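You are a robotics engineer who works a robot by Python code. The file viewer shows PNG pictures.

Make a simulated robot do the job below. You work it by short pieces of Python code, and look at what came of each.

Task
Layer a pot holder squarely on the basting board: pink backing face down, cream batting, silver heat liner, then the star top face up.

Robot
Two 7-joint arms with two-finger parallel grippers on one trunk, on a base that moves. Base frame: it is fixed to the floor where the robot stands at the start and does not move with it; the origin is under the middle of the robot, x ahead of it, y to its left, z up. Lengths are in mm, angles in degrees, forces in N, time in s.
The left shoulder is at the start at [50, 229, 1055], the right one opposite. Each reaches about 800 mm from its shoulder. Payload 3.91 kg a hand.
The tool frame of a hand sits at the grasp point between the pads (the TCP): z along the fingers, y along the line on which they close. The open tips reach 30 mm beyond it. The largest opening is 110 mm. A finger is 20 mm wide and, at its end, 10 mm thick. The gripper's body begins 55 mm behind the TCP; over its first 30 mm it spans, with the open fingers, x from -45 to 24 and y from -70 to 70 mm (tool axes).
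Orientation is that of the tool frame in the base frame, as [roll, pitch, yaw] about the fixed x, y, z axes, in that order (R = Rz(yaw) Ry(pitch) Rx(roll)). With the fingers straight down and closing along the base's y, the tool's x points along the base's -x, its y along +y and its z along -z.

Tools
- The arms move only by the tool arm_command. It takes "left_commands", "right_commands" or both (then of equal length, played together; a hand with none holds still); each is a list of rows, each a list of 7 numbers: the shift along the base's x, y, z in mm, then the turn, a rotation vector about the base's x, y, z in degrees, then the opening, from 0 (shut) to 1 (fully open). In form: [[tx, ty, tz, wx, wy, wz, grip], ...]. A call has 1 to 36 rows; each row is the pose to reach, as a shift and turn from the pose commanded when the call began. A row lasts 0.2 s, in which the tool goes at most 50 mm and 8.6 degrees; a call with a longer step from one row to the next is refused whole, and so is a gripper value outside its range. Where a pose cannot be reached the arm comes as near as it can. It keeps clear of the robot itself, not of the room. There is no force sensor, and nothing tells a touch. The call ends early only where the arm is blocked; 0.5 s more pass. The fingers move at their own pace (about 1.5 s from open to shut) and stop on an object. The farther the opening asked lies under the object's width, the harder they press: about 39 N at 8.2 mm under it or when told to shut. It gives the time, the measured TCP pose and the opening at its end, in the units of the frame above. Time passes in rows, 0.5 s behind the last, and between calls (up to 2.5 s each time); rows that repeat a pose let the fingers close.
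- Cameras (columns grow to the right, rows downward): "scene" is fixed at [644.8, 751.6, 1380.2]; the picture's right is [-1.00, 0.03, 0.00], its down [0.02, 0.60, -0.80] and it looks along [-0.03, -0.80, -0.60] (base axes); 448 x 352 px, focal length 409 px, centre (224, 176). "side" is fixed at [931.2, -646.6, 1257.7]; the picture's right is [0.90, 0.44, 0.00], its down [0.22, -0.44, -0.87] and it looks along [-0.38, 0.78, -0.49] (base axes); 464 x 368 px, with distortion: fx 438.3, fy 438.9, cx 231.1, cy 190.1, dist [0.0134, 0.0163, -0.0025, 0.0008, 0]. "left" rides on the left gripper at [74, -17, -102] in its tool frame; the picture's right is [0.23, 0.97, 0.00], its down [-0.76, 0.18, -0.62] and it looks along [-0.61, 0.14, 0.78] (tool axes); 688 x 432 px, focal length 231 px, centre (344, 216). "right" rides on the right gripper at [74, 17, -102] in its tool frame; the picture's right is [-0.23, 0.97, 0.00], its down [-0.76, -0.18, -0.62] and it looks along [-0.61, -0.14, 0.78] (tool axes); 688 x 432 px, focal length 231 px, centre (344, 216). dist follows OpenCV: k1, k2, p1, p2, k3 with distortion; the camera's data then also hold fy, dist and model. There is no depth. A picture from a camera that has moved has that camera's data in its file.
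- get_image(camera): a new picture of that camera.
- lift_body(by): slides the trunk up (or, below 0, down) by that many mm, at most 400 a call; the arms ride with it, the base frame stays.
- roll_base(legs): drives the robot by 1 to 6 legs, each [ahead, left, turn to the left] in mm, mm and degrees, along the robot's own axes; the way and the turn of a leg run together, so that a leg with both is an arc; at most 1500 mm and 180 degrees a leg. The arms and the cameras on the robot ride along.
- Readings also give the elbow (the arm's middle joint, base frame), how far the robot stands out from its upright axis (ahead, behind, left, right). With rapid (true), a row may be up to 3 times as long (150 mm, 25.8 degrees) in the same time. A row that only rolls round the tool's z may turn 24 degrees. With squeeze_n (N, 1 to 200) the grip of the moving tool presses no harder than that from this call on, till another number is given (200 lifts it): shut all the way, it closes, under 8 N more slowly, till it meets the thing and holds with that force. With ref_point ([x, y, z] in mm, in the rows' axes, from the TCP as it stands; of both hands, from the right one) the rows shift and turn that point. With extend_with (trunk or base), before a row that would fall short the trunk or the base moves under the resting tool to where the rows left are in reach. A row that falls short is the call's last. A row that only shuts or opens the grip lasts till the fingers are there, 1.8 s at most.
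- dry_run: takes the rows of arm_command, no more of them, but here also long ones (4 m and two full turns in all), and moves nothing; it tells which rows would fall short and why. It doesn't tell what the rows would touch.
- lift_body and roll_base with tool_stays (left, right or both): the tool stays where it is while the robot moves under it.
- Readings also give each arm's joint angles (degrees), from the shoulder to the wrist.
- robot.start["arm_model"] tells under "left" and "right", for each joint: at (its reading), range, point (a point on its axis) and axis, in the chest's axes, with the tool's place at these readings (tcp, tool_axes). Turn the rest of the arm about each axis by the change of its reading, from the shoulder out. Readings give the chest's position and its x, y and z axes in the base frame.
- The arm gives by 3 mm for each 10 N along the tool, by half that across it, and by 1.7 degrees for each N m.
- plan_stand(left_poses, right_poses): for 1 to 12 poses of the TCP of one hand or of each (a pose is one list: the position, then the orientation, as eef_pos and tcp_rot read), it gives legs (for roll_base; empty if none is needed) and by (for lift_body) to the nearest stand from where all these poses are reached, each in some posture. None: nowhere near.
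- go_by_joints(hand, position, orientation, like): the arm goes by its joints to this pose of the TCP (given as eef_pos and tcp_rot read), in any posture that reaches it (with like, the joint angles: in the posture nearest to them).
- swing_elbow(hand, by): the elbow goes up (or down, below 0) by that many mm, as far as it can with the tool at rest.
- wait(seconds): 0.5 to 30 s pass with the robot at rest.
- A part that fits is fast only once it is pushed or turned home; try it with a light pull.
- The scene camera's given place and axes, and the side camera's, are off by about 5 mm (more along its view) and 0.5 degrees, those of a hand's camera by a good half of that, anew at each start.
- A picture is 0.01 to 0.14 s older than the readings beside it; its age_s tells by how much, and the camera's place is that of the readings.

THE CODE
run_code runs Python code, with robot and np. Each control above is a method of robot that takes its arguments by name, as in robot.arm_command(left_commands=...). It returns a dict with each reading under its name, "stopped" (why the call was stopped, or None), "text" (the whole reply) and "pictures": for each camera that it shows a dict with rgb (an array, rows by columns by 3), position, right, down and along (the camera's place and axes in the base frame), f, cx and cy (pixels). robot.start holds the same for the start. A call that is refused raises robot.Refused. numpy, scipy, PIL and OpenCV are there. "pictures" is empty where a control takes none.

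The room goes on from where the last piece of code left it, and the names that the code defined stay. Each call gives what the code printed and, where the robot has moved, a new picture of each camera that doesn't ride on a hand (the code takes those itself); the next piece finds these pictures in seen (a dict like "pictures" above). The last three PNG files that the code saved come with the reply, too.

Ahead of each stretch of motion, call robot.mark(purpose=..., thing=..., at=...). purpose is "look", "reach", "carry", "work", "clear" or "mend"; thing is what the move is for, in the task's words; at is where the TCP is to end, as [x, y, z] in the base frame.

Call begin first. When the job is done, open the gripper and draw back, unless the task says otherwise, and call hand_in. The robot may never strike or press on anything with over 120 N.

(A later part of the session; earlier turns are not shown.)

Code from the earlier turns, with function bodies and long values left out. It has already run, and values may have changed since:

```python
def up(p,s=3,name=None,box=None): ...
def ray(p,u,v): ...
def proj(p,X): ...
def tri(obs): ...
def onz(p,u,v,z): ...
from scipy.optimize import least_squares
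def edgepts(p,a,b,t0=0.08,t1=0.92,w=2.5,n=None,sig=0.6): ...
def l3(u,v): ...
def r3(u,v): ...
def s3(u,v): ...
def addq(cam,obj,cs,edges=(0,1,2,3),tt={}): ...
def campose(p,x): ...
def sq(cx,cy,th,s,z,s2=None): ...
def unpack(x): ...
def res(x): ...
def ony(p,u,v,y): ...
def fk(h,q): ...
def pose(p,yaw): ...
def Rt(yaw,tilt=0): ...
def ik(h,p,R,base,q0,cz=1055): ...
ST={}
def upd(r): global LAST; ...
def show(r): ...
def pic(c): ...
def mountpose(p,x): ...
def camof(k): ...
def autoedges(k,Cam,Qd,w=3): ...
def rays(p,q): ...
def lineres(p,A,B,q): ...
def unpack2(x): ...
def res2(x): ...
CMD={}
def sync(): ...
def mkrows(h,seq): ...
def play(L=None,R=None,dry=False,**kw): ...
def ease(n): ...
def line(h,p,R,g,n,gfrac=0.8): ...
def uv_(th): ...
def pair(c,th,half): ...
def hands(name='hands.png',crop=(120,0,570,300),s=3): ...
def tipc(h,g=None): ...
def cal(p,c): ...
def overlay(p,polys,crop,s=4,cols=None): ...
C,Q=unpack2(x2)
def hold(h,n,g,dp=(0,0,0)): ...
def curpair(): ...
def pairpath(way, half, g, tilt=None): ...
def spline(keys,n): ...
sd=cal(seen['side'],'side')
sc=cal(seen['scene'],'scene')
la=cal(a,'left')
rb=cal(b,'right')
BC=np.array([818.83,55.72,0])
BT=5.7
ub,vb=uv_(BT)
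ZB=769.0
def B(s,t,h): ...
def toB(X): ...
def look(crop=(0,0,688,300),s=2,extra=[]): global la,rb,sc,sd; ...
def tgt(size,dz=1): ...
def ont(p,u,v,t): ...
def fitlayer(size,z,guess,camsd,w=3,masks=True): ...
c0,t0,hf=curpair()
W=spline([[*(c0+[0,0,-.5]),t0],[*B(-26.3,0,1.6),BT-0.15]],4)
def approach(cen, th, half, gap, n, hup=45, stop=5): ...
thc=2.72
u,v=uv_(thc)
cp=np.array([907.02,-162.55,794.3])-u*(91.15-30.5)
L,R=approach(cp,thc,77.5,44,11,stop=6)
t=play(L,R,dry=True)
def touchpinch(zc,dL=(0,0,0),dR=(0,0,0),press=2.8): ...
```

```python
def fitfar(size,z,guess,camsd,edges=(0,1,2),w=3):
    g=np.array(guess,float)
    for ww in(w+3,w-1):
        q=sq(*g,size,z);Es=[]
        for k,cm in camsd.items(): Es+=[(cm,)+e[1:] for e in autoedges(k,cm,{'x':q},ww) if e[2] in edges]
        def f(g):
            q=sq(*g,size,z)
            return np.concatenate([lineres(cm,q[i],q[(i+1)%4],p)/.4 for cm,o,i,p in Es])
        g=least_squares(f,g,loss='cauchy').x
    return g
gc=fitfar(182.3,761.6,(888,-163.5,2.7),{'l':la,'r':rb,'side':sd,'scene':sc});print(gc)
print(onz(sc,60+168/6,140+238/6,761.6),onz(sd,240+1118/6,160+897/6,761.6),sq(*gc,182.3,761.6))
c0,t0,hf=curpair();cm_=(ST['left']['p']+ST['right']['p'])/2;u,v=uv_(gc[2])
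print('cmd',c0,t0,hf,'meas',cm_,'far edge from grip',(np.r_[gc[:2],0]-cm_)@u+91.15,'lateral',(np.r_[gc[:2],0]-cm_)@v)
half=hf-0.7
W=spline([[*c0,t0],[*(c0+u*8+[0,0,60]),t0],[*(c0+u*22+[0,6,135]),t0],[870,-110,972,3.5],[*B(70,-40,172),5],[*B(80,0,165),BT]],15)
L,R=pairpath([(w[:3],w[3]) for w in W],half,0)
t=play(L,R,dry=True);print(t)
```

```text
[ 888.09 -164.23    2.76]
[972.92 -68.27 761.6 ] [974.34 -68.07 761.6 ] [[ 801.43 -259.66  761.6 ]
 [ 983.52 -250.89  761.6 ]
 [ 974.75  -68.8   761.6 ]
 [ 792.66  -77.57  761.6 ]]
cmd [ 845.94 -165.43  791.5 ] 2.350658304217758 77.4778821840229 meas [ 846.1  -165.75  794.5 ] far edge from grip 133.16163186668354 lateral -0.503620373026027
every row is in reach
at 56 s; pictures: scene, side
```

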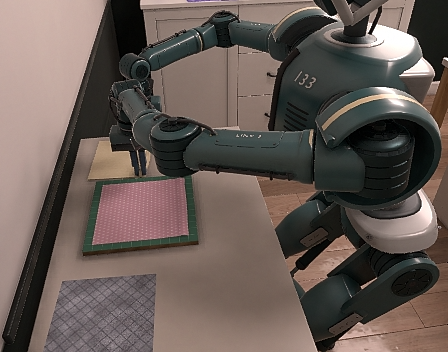

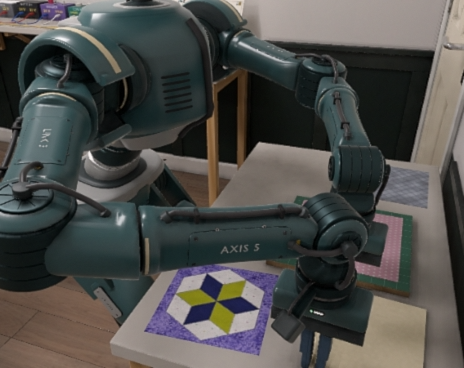

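```python
W=spline([[*c0,t0],[*(c0+u*8+[0,0,60]),t0],[*(c0+u*22+[0,0,152]),t0],[872,-110,970,3.5],[*B(72,-40,168),5],[*B(84,0,152),BT]],15)
L,R=pairpath([(w[:3],w[3]) for w in W],half,0)
robot.mark(purpose='carry',thing='cream batting',at=[float(a) for a in B(-42,0,9)])
r=play(L,R)
look(extra=[tgt(182.3,5)])
```

```text
left err [-1.1 -0.8  0.5] [ 0.3 -0.1  0.1] gap 5.0 at [893.7 139.7 951.5]
right err [ 2.2 -0.8  2.2] [ 0.1  0.  -0.1] gap 7.1 at [912.2 -13.1 953.2]
at 60 s; pictures: scene, side, hands.png, side.png, scene.png
```

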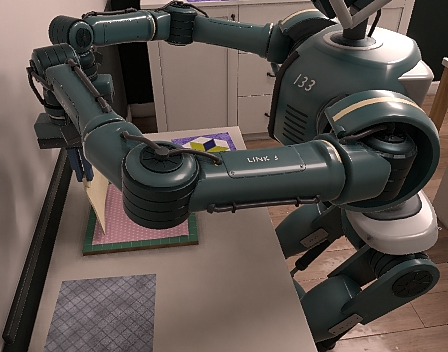

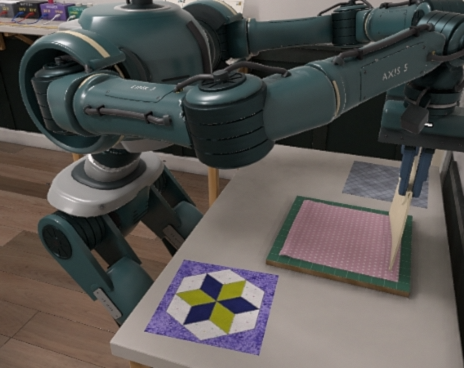

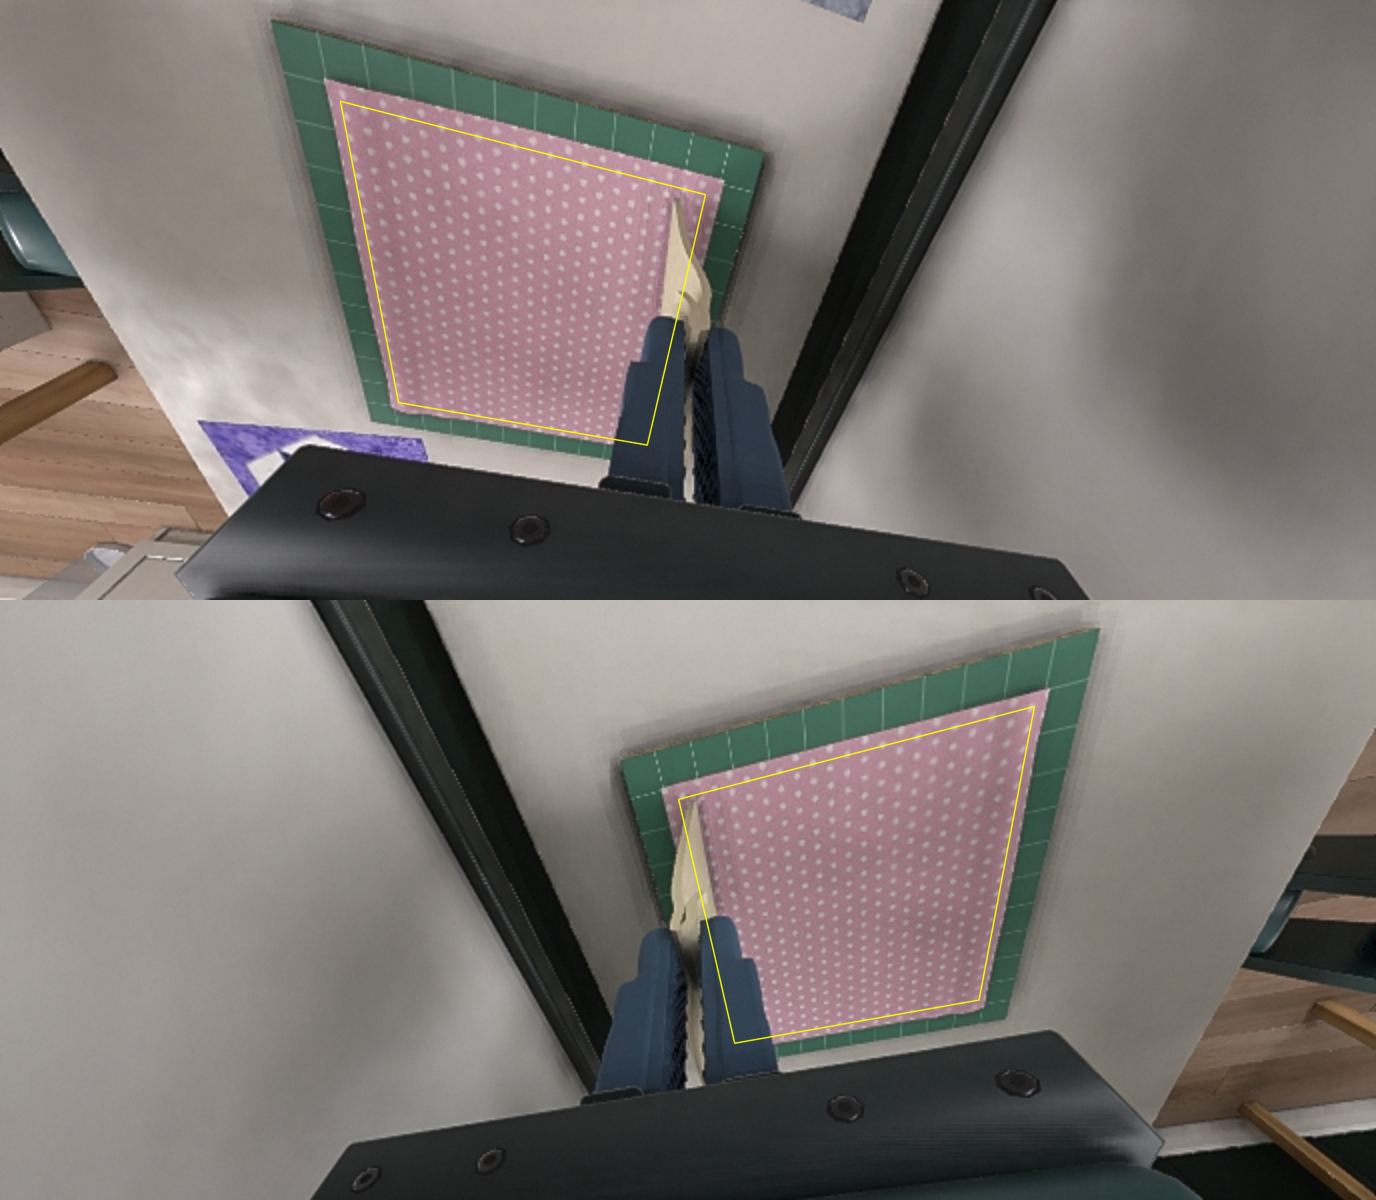

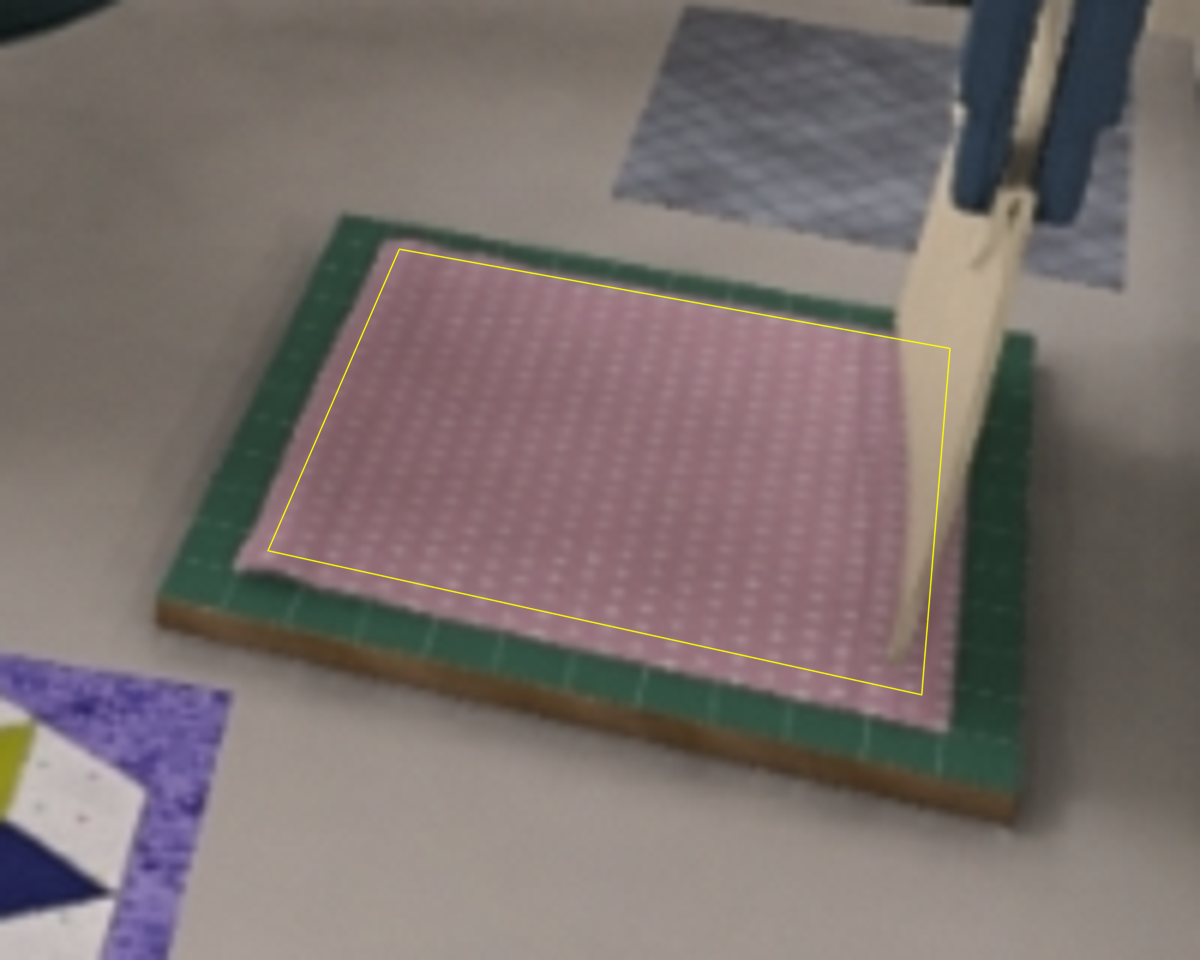

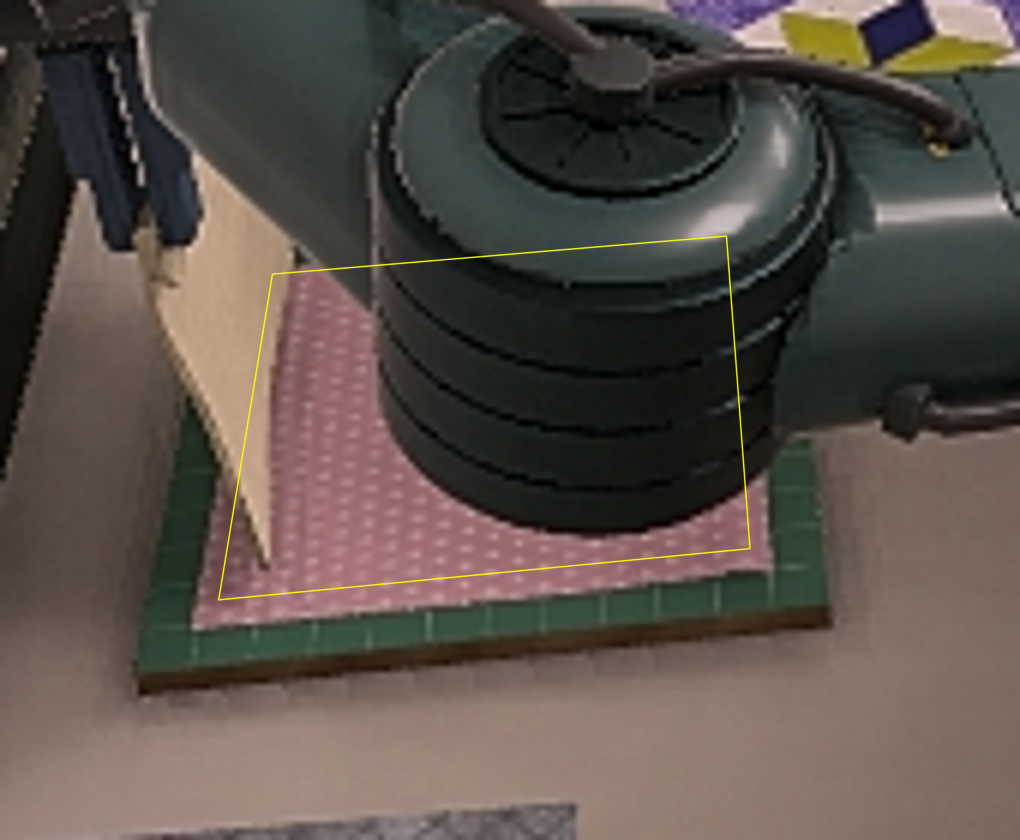

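```python
for nm,ob in(('L',[(la,675/2,198/2),(sc,60+268/6,140+568/6)]),('R',[(rb,696/2,199/2),(sd,240+897/6,160+662/6)])):
    X,e=tri(ob);print(nm,toB(X).round(1),e)
print([toB(ST[h]['p'])-[0,0,30] for h in ST])
print(fitlayer(199.1,ZB+.7,(0,0,0),{'side':sd,'l':la,'r':rb})[0])
```

```text
L [74.3 87.4 14. ] [0.9, 0.9]
R [ 82.3 -91.1  14.1] [0.9, 0.9]
[array([ 82.84,  76.13, 152.5 ]), array([ 86.07, -77.75, 154.2 ])]
[ 0.19  2.07 -0.32]
at 60 s; pictures: none, as the robot has not moved
```

```python
W=spline([[*B(s,t,h),BT+a] for s,t,h,a in[(84,0,152,0),(97,1.5,148,-.6),(100,2,140,-1),(88,2,135,-1),(70,2,126,-.6),(45,2,108,-.3),(15,2,81,0),(-12,1.8,51,0),(-33,1.6,21,0)]],18)
L,R=pairpath([(w[:3],w[3]) for w in W],half,0)
r=play(L,R)
look(extra=[tgt(182.3,5),tgt(199.1)])
```

```text
left err [ 0.8 -1.2  1.2] [ 0.1  0.2 -0.1] gap 5.0 at [779.  129.2 821.2]
right err [ 1.8  1.1 -0.3] [ 0.1 -0.1 -0.2] gap 7.1 at [795.3 -21.3 819.7]
at 65 s; pictures: scene, side, hands.png, side.png, scene.png
```

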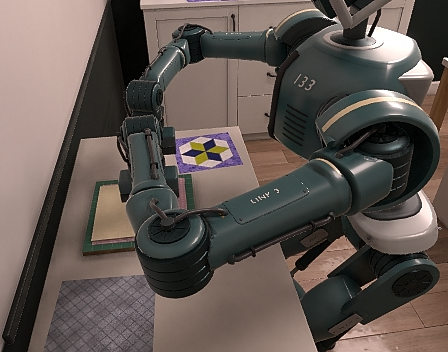

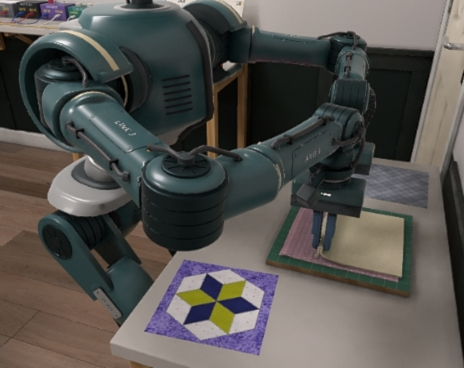

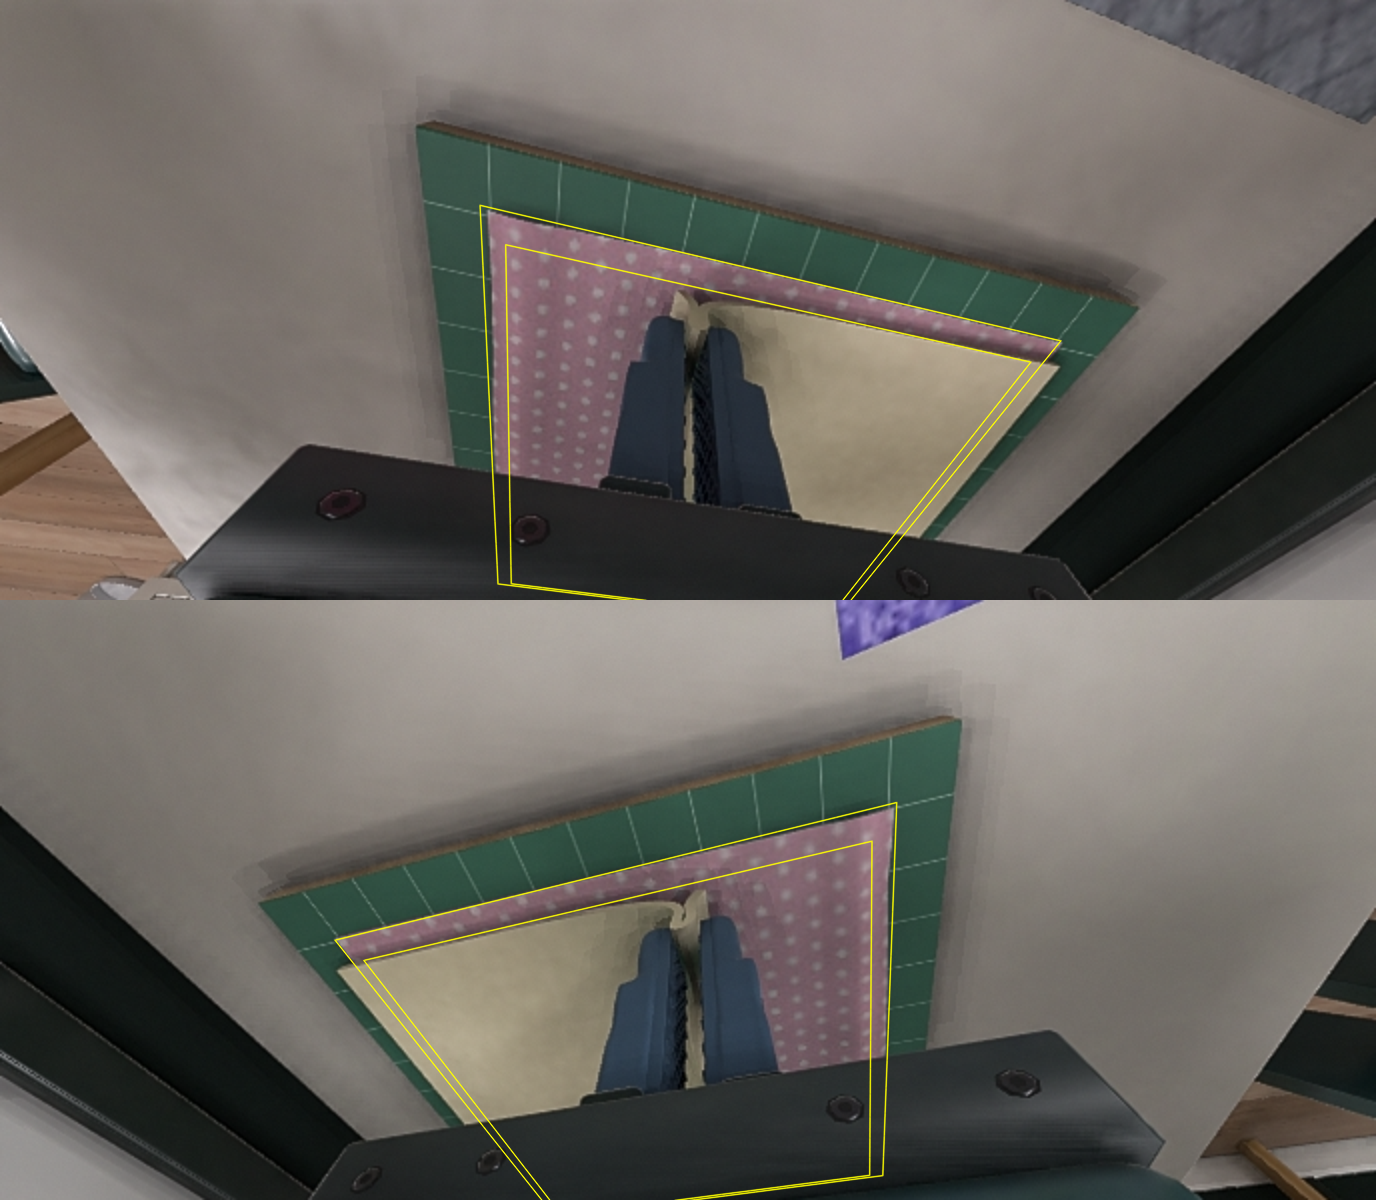

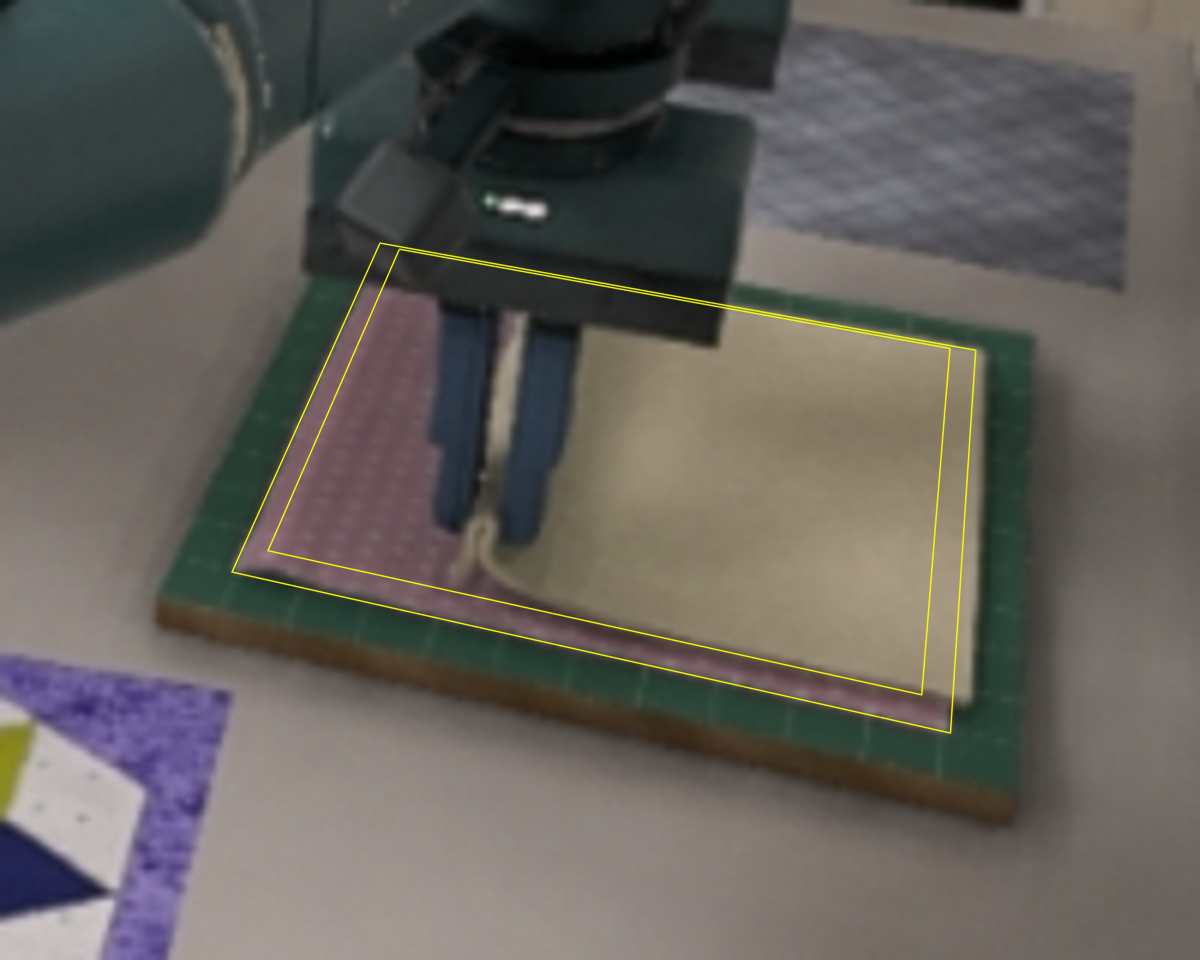

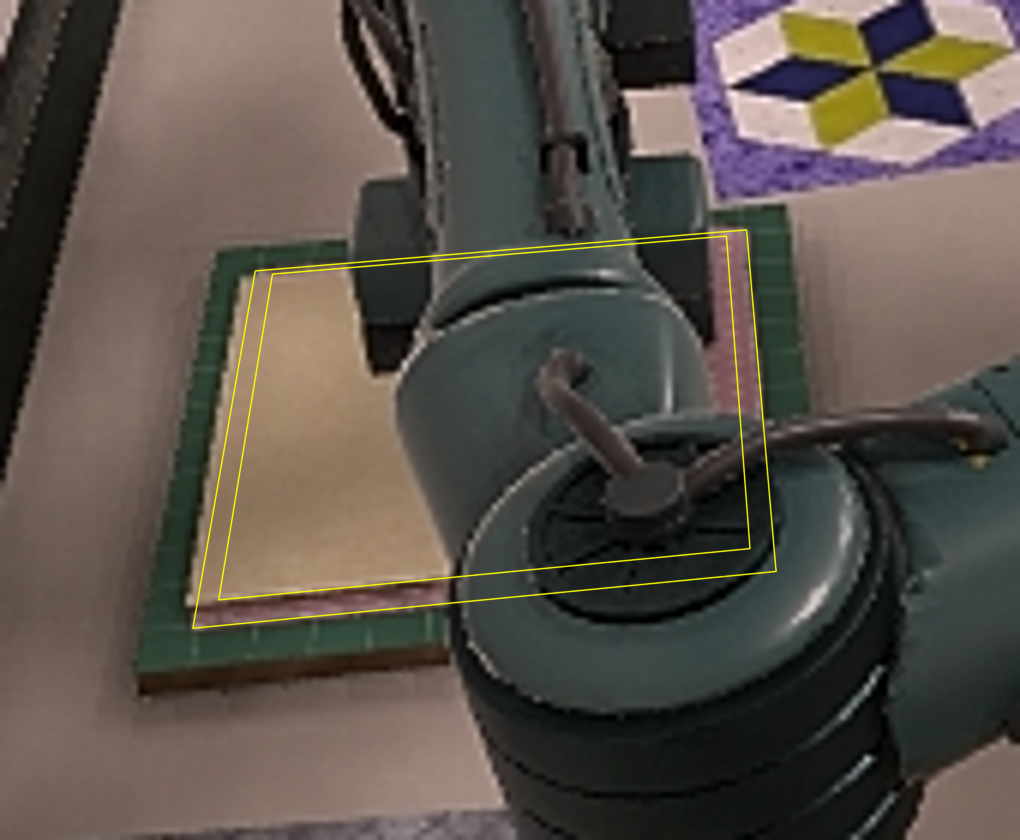

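```python
def farB(size,z,guess):
    g=fitfar(size,z,[*(BC+ub*guess[0]+vb*guess[1])[:2],BT+guess[2]],{'l':la,'r':rb,'side':sd,'scene':sc},w=2.5)
    return np.r_[toB([g[0],g[1],0])[:2],g[2]-BT]
print(farB(182.3,ZB+5.2,(12,1,0.5)))
for ob in([(la,1060/2,367/2),(sc,60+187/6,140+604/6),(sd,240+986/6,160+352/6)],[(rb,337/2,370/2),(sc,60+241/6,140+277/6),(sd,240+973/6,160+701/6)]): print(toB(tri(ob)[0]))
W=spline([[*B(s,t,h),BT+a] for s,t,h,a in[(-33,1.6,21,0),(-41,1.4,18,-.3),(-45.5,1.2,11.5,-.6)]],4)
L,R=pairpath([(w[:3],w[3]) for w in W],half,0)
r=play(L,R)
look(extra=[tgt(182.3,5),tgt(199.1)])
```

```text
[12.11 -0.14  0.55]
[101.9   92.04   5.6 ]
[103.58 -90.07   5.64]
left err [-0.8 -1.6  2.5] [0.2 0.1 0.1] gap 5.0 at [765.8 127.3 813. ]
right err [ 2.6 -0.4  1.9] [ 0.3  0.2 -0.1] gap 7.1 at [782.9 -24.5 812.4]
at 66 s; pictures: scene, side, hands.png, side.png, scene.png
```

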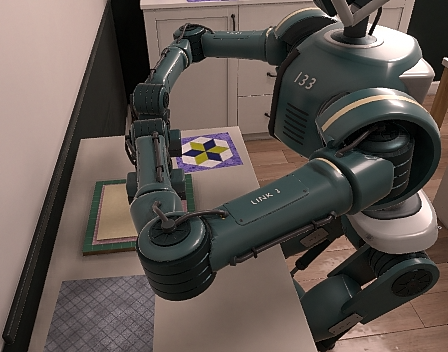

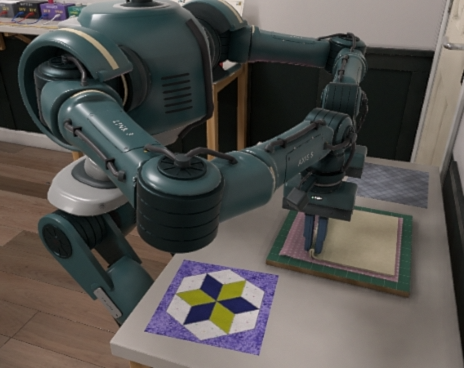

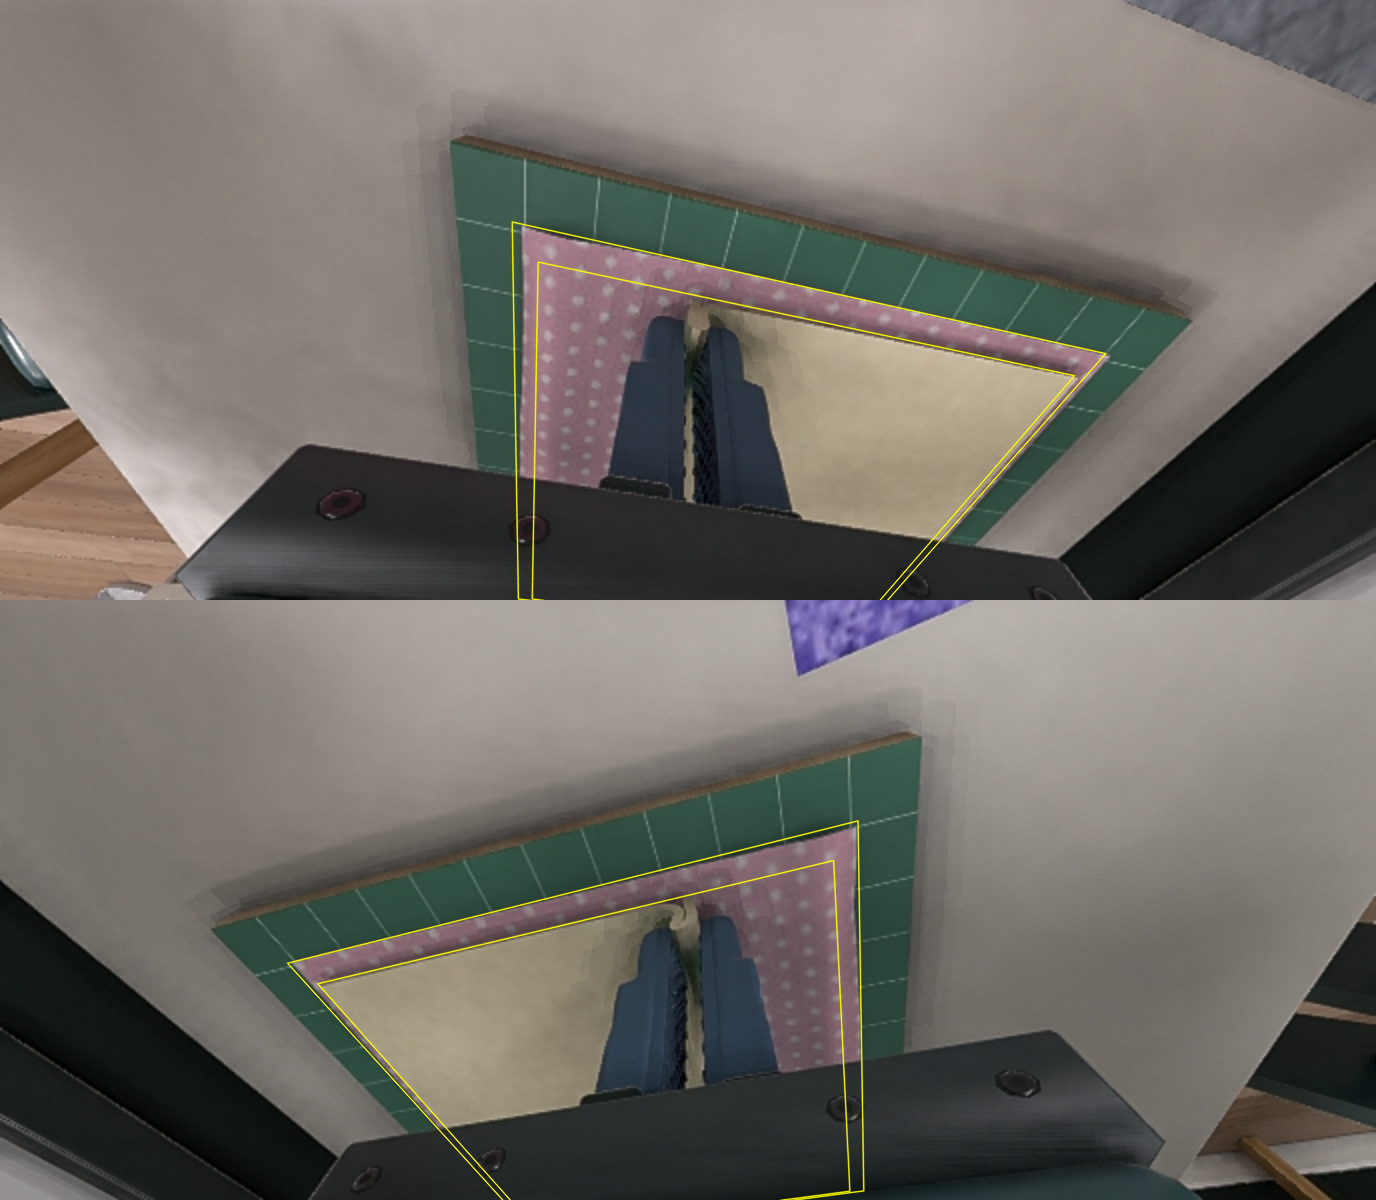

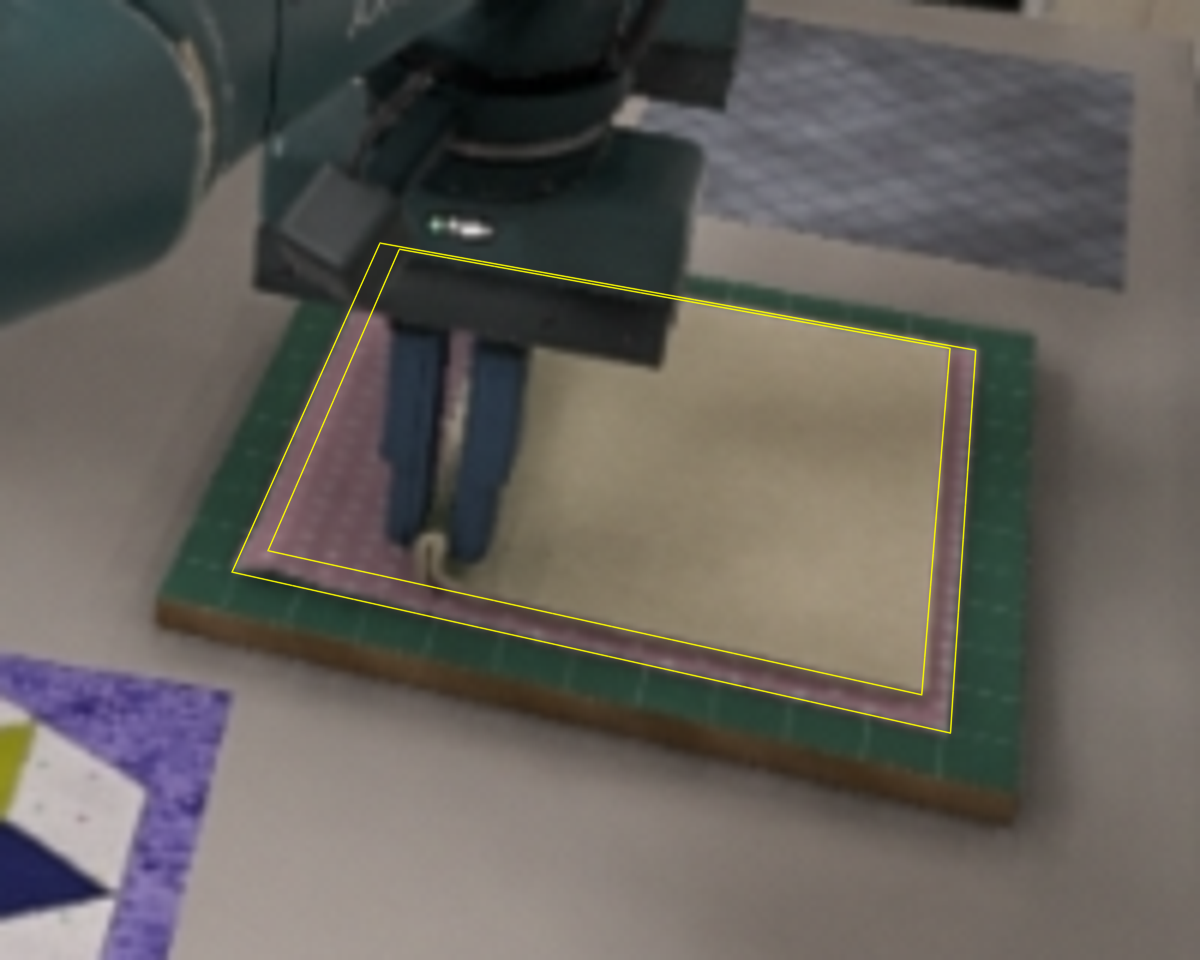

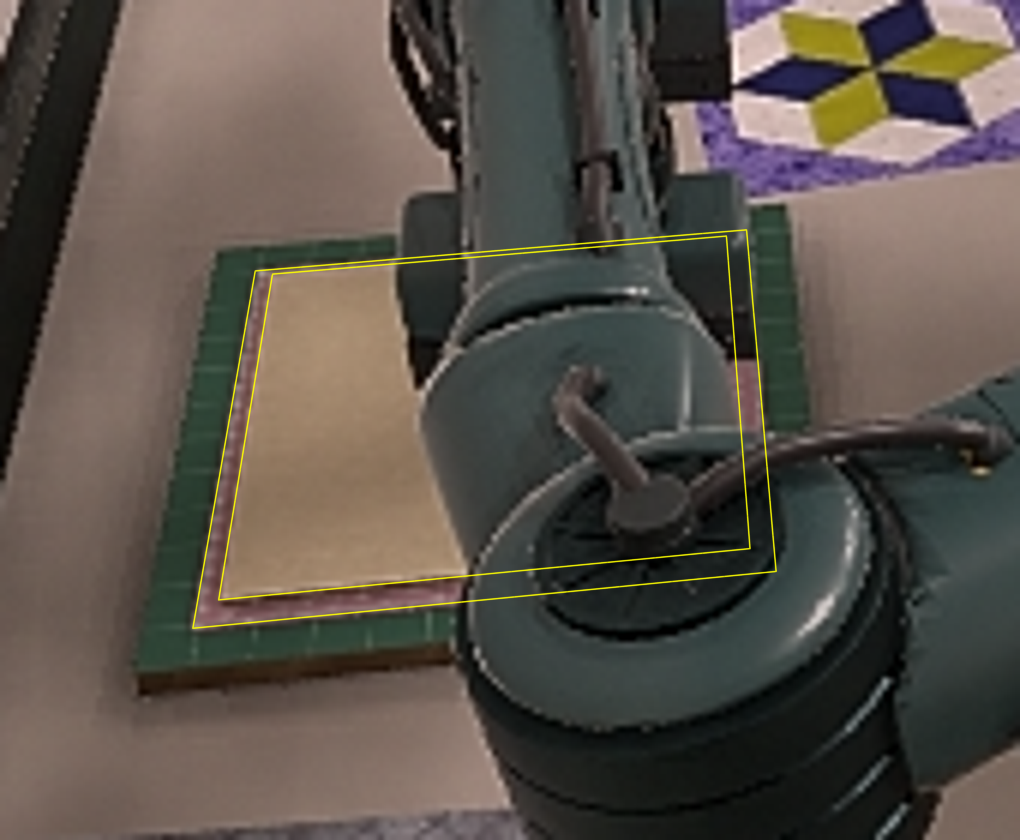

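```python
seq=[((-45.5,1.2,13.5),.14),((-45.5,1.2,14),.26),((-49,1.2,14),.38),((-54,1.2,15),.48),((-58,1.2,17),.52)]
L,R=pairpath([(B(*p),BT-.6) for p,g_ in seq],half,[g_ for p,g_ in seq])
robot.mark(purpose='clear',thing='cream batting',at=[float(a) for a in B(-58,1,17)])
r=play(L,R)
look(crop=(150,60,550,280),s=3,extra=[tgt(182.3,5)])
```

```text
left err [ 0.5 -1.7  0.4] [0.1 0.1 0.1] gap 57.1 at [754.7 125.9 816.4]
right err [ 1.4 -0.5  0.9] [ 0.4  0.2 -0.1] gap 57.1 at [769.2 -25.8 816.9]
at 67 s; pictures: scene, side, hands.png, side.png, scene.png
```

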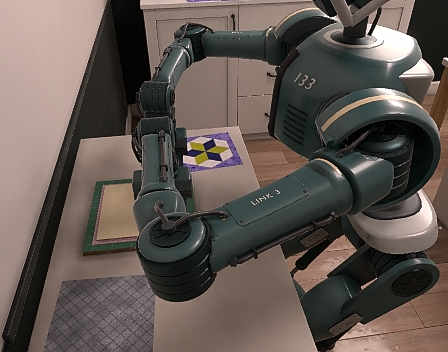

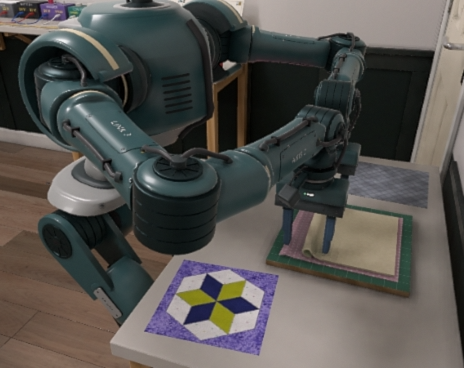

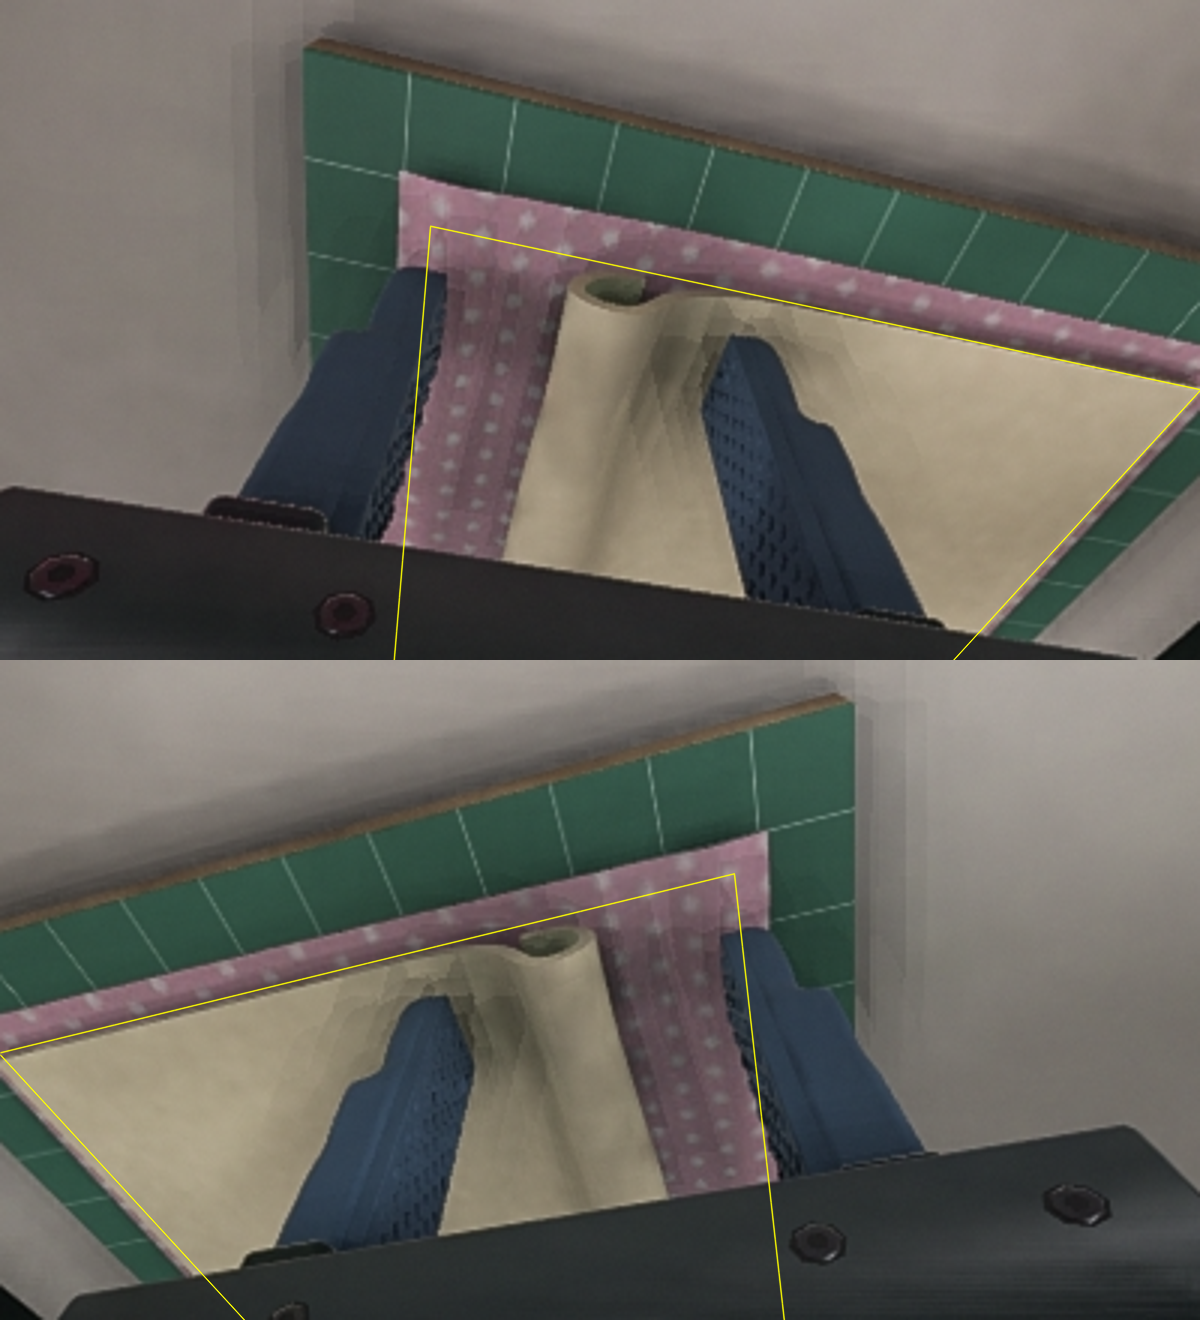

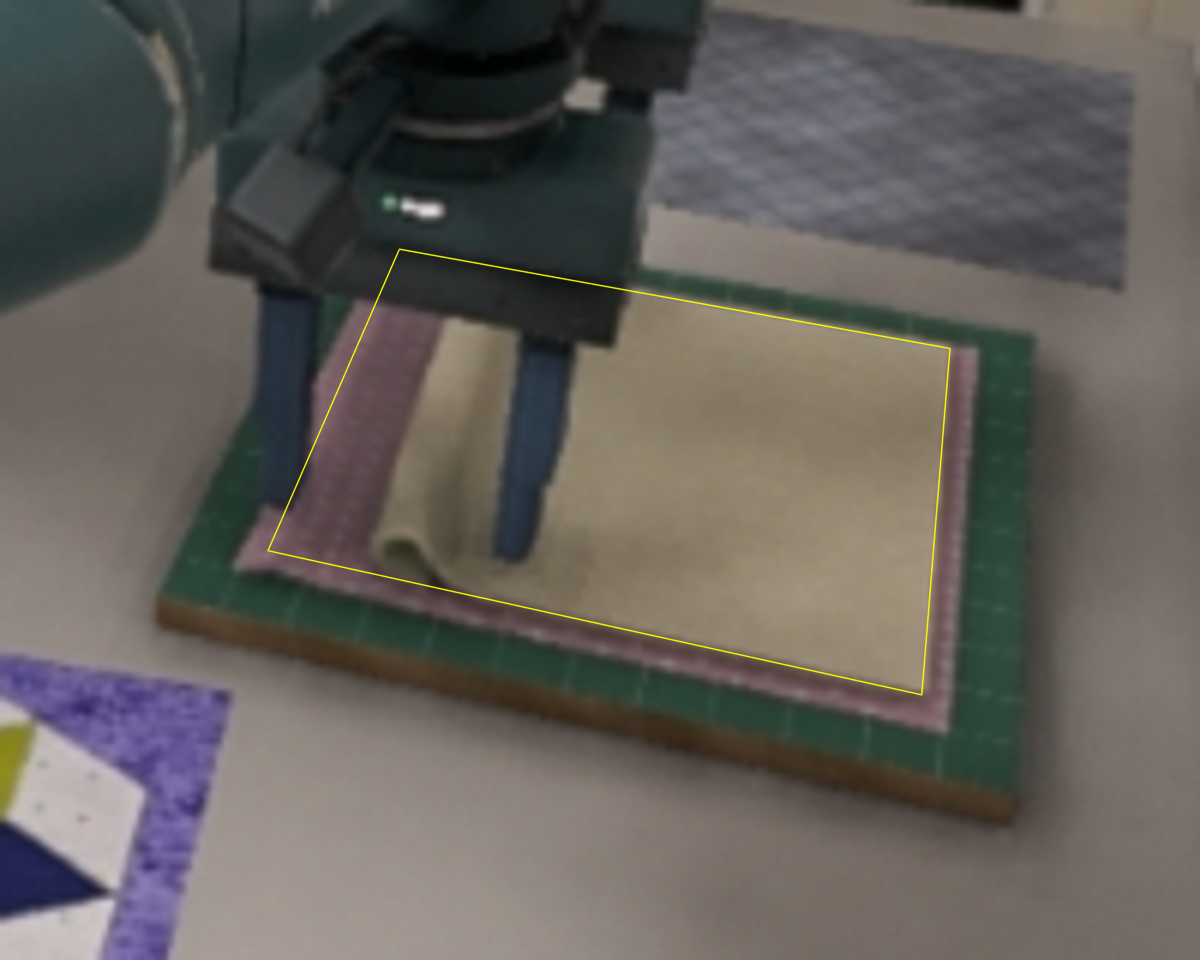

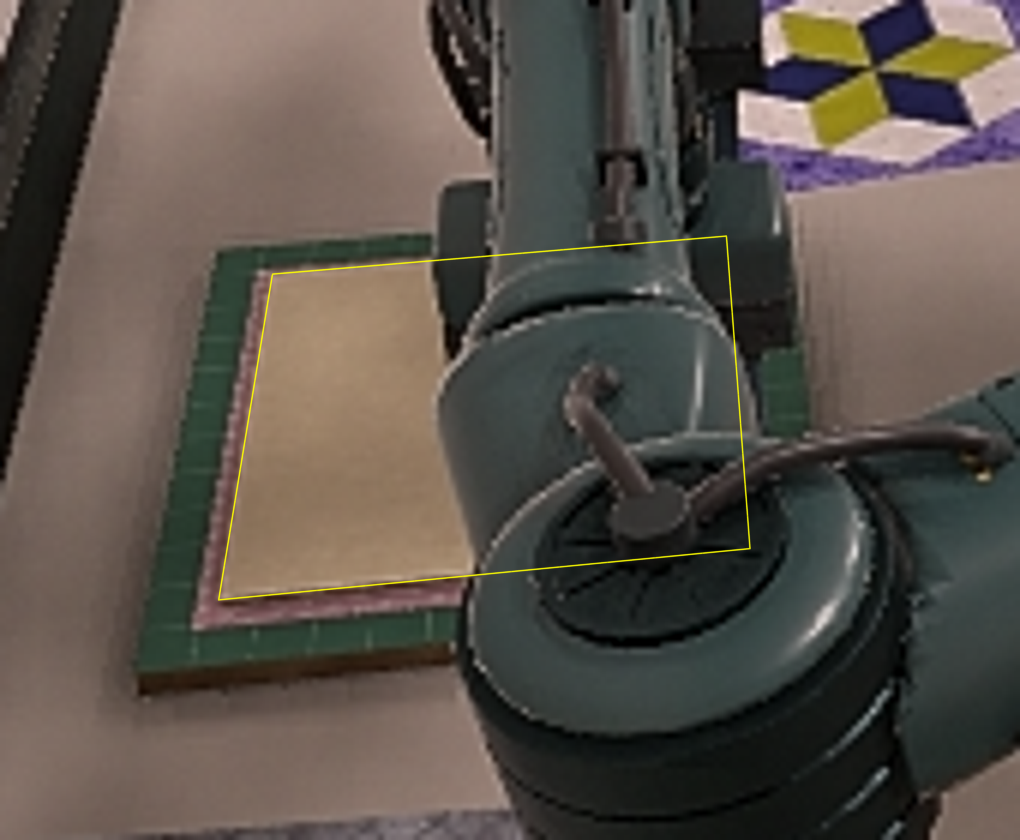

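```python
for nm,uv in[('outer',(567,292)),('top',(615,314)),('foot',(690,296)),('edge',(644,280))]:print('L',nm,ont(la,150+uv[0]/3,60+uv[1]/3,91.5))
for nm,uv in[('outer',(596,277)),('top',(550,302)),('foot',(475,286)),('edge',(520,275))]:print('R',nm,ont(rb,150+uv[0]/3,60+uv[1]/3,-90))
seq=[((-53,1.2,12),.46),((-49.5,1.2,8),.38),((-49,1.2,7.6),.29),((-48.5,1.2,7.6),.2),((-48,1.2,7.6),.1),((-48,1.2,7.6),0),((-48,1.2,7.6),0)]
L,R=pairpath([(B(*p),BT-.6) for p,g_ in seq],half,[g_ for p,g_ in seq])
robot.mark(purpose='mend',thing='cream batting',at=[float(a) for a in B(-48,1,8)])
r=play(L,R)
look(crop=(230,100,470,250),s=4,extra=[tgt(182.3,5)])
```

```text
L outer [-62.8  91.5  23.5]
L top [-53.7  91.5  28.7]
L foot [-37.4  91.5  13.5]
L edge [-46.9  91.5  10.3]
R outer [-61.  -90.   17.4]
R top [-51.6 -90.   24. ]
R foot [-33.8 -90.    7. ]
R edge [-44.2 -90.    7. ]
left err [ 0.2 -2.5  1.6] [0.2 0.  0. ] gap 3.9 at [764.3 126.1 808.2]
right err [2.1 0.3 1.5] [ 0.4  0.1 -0.1] gap 4.3 at [779.9 -24.  808.1]
at 71 s; pictures: scene, side, hands.png, side.png, scene.png
```

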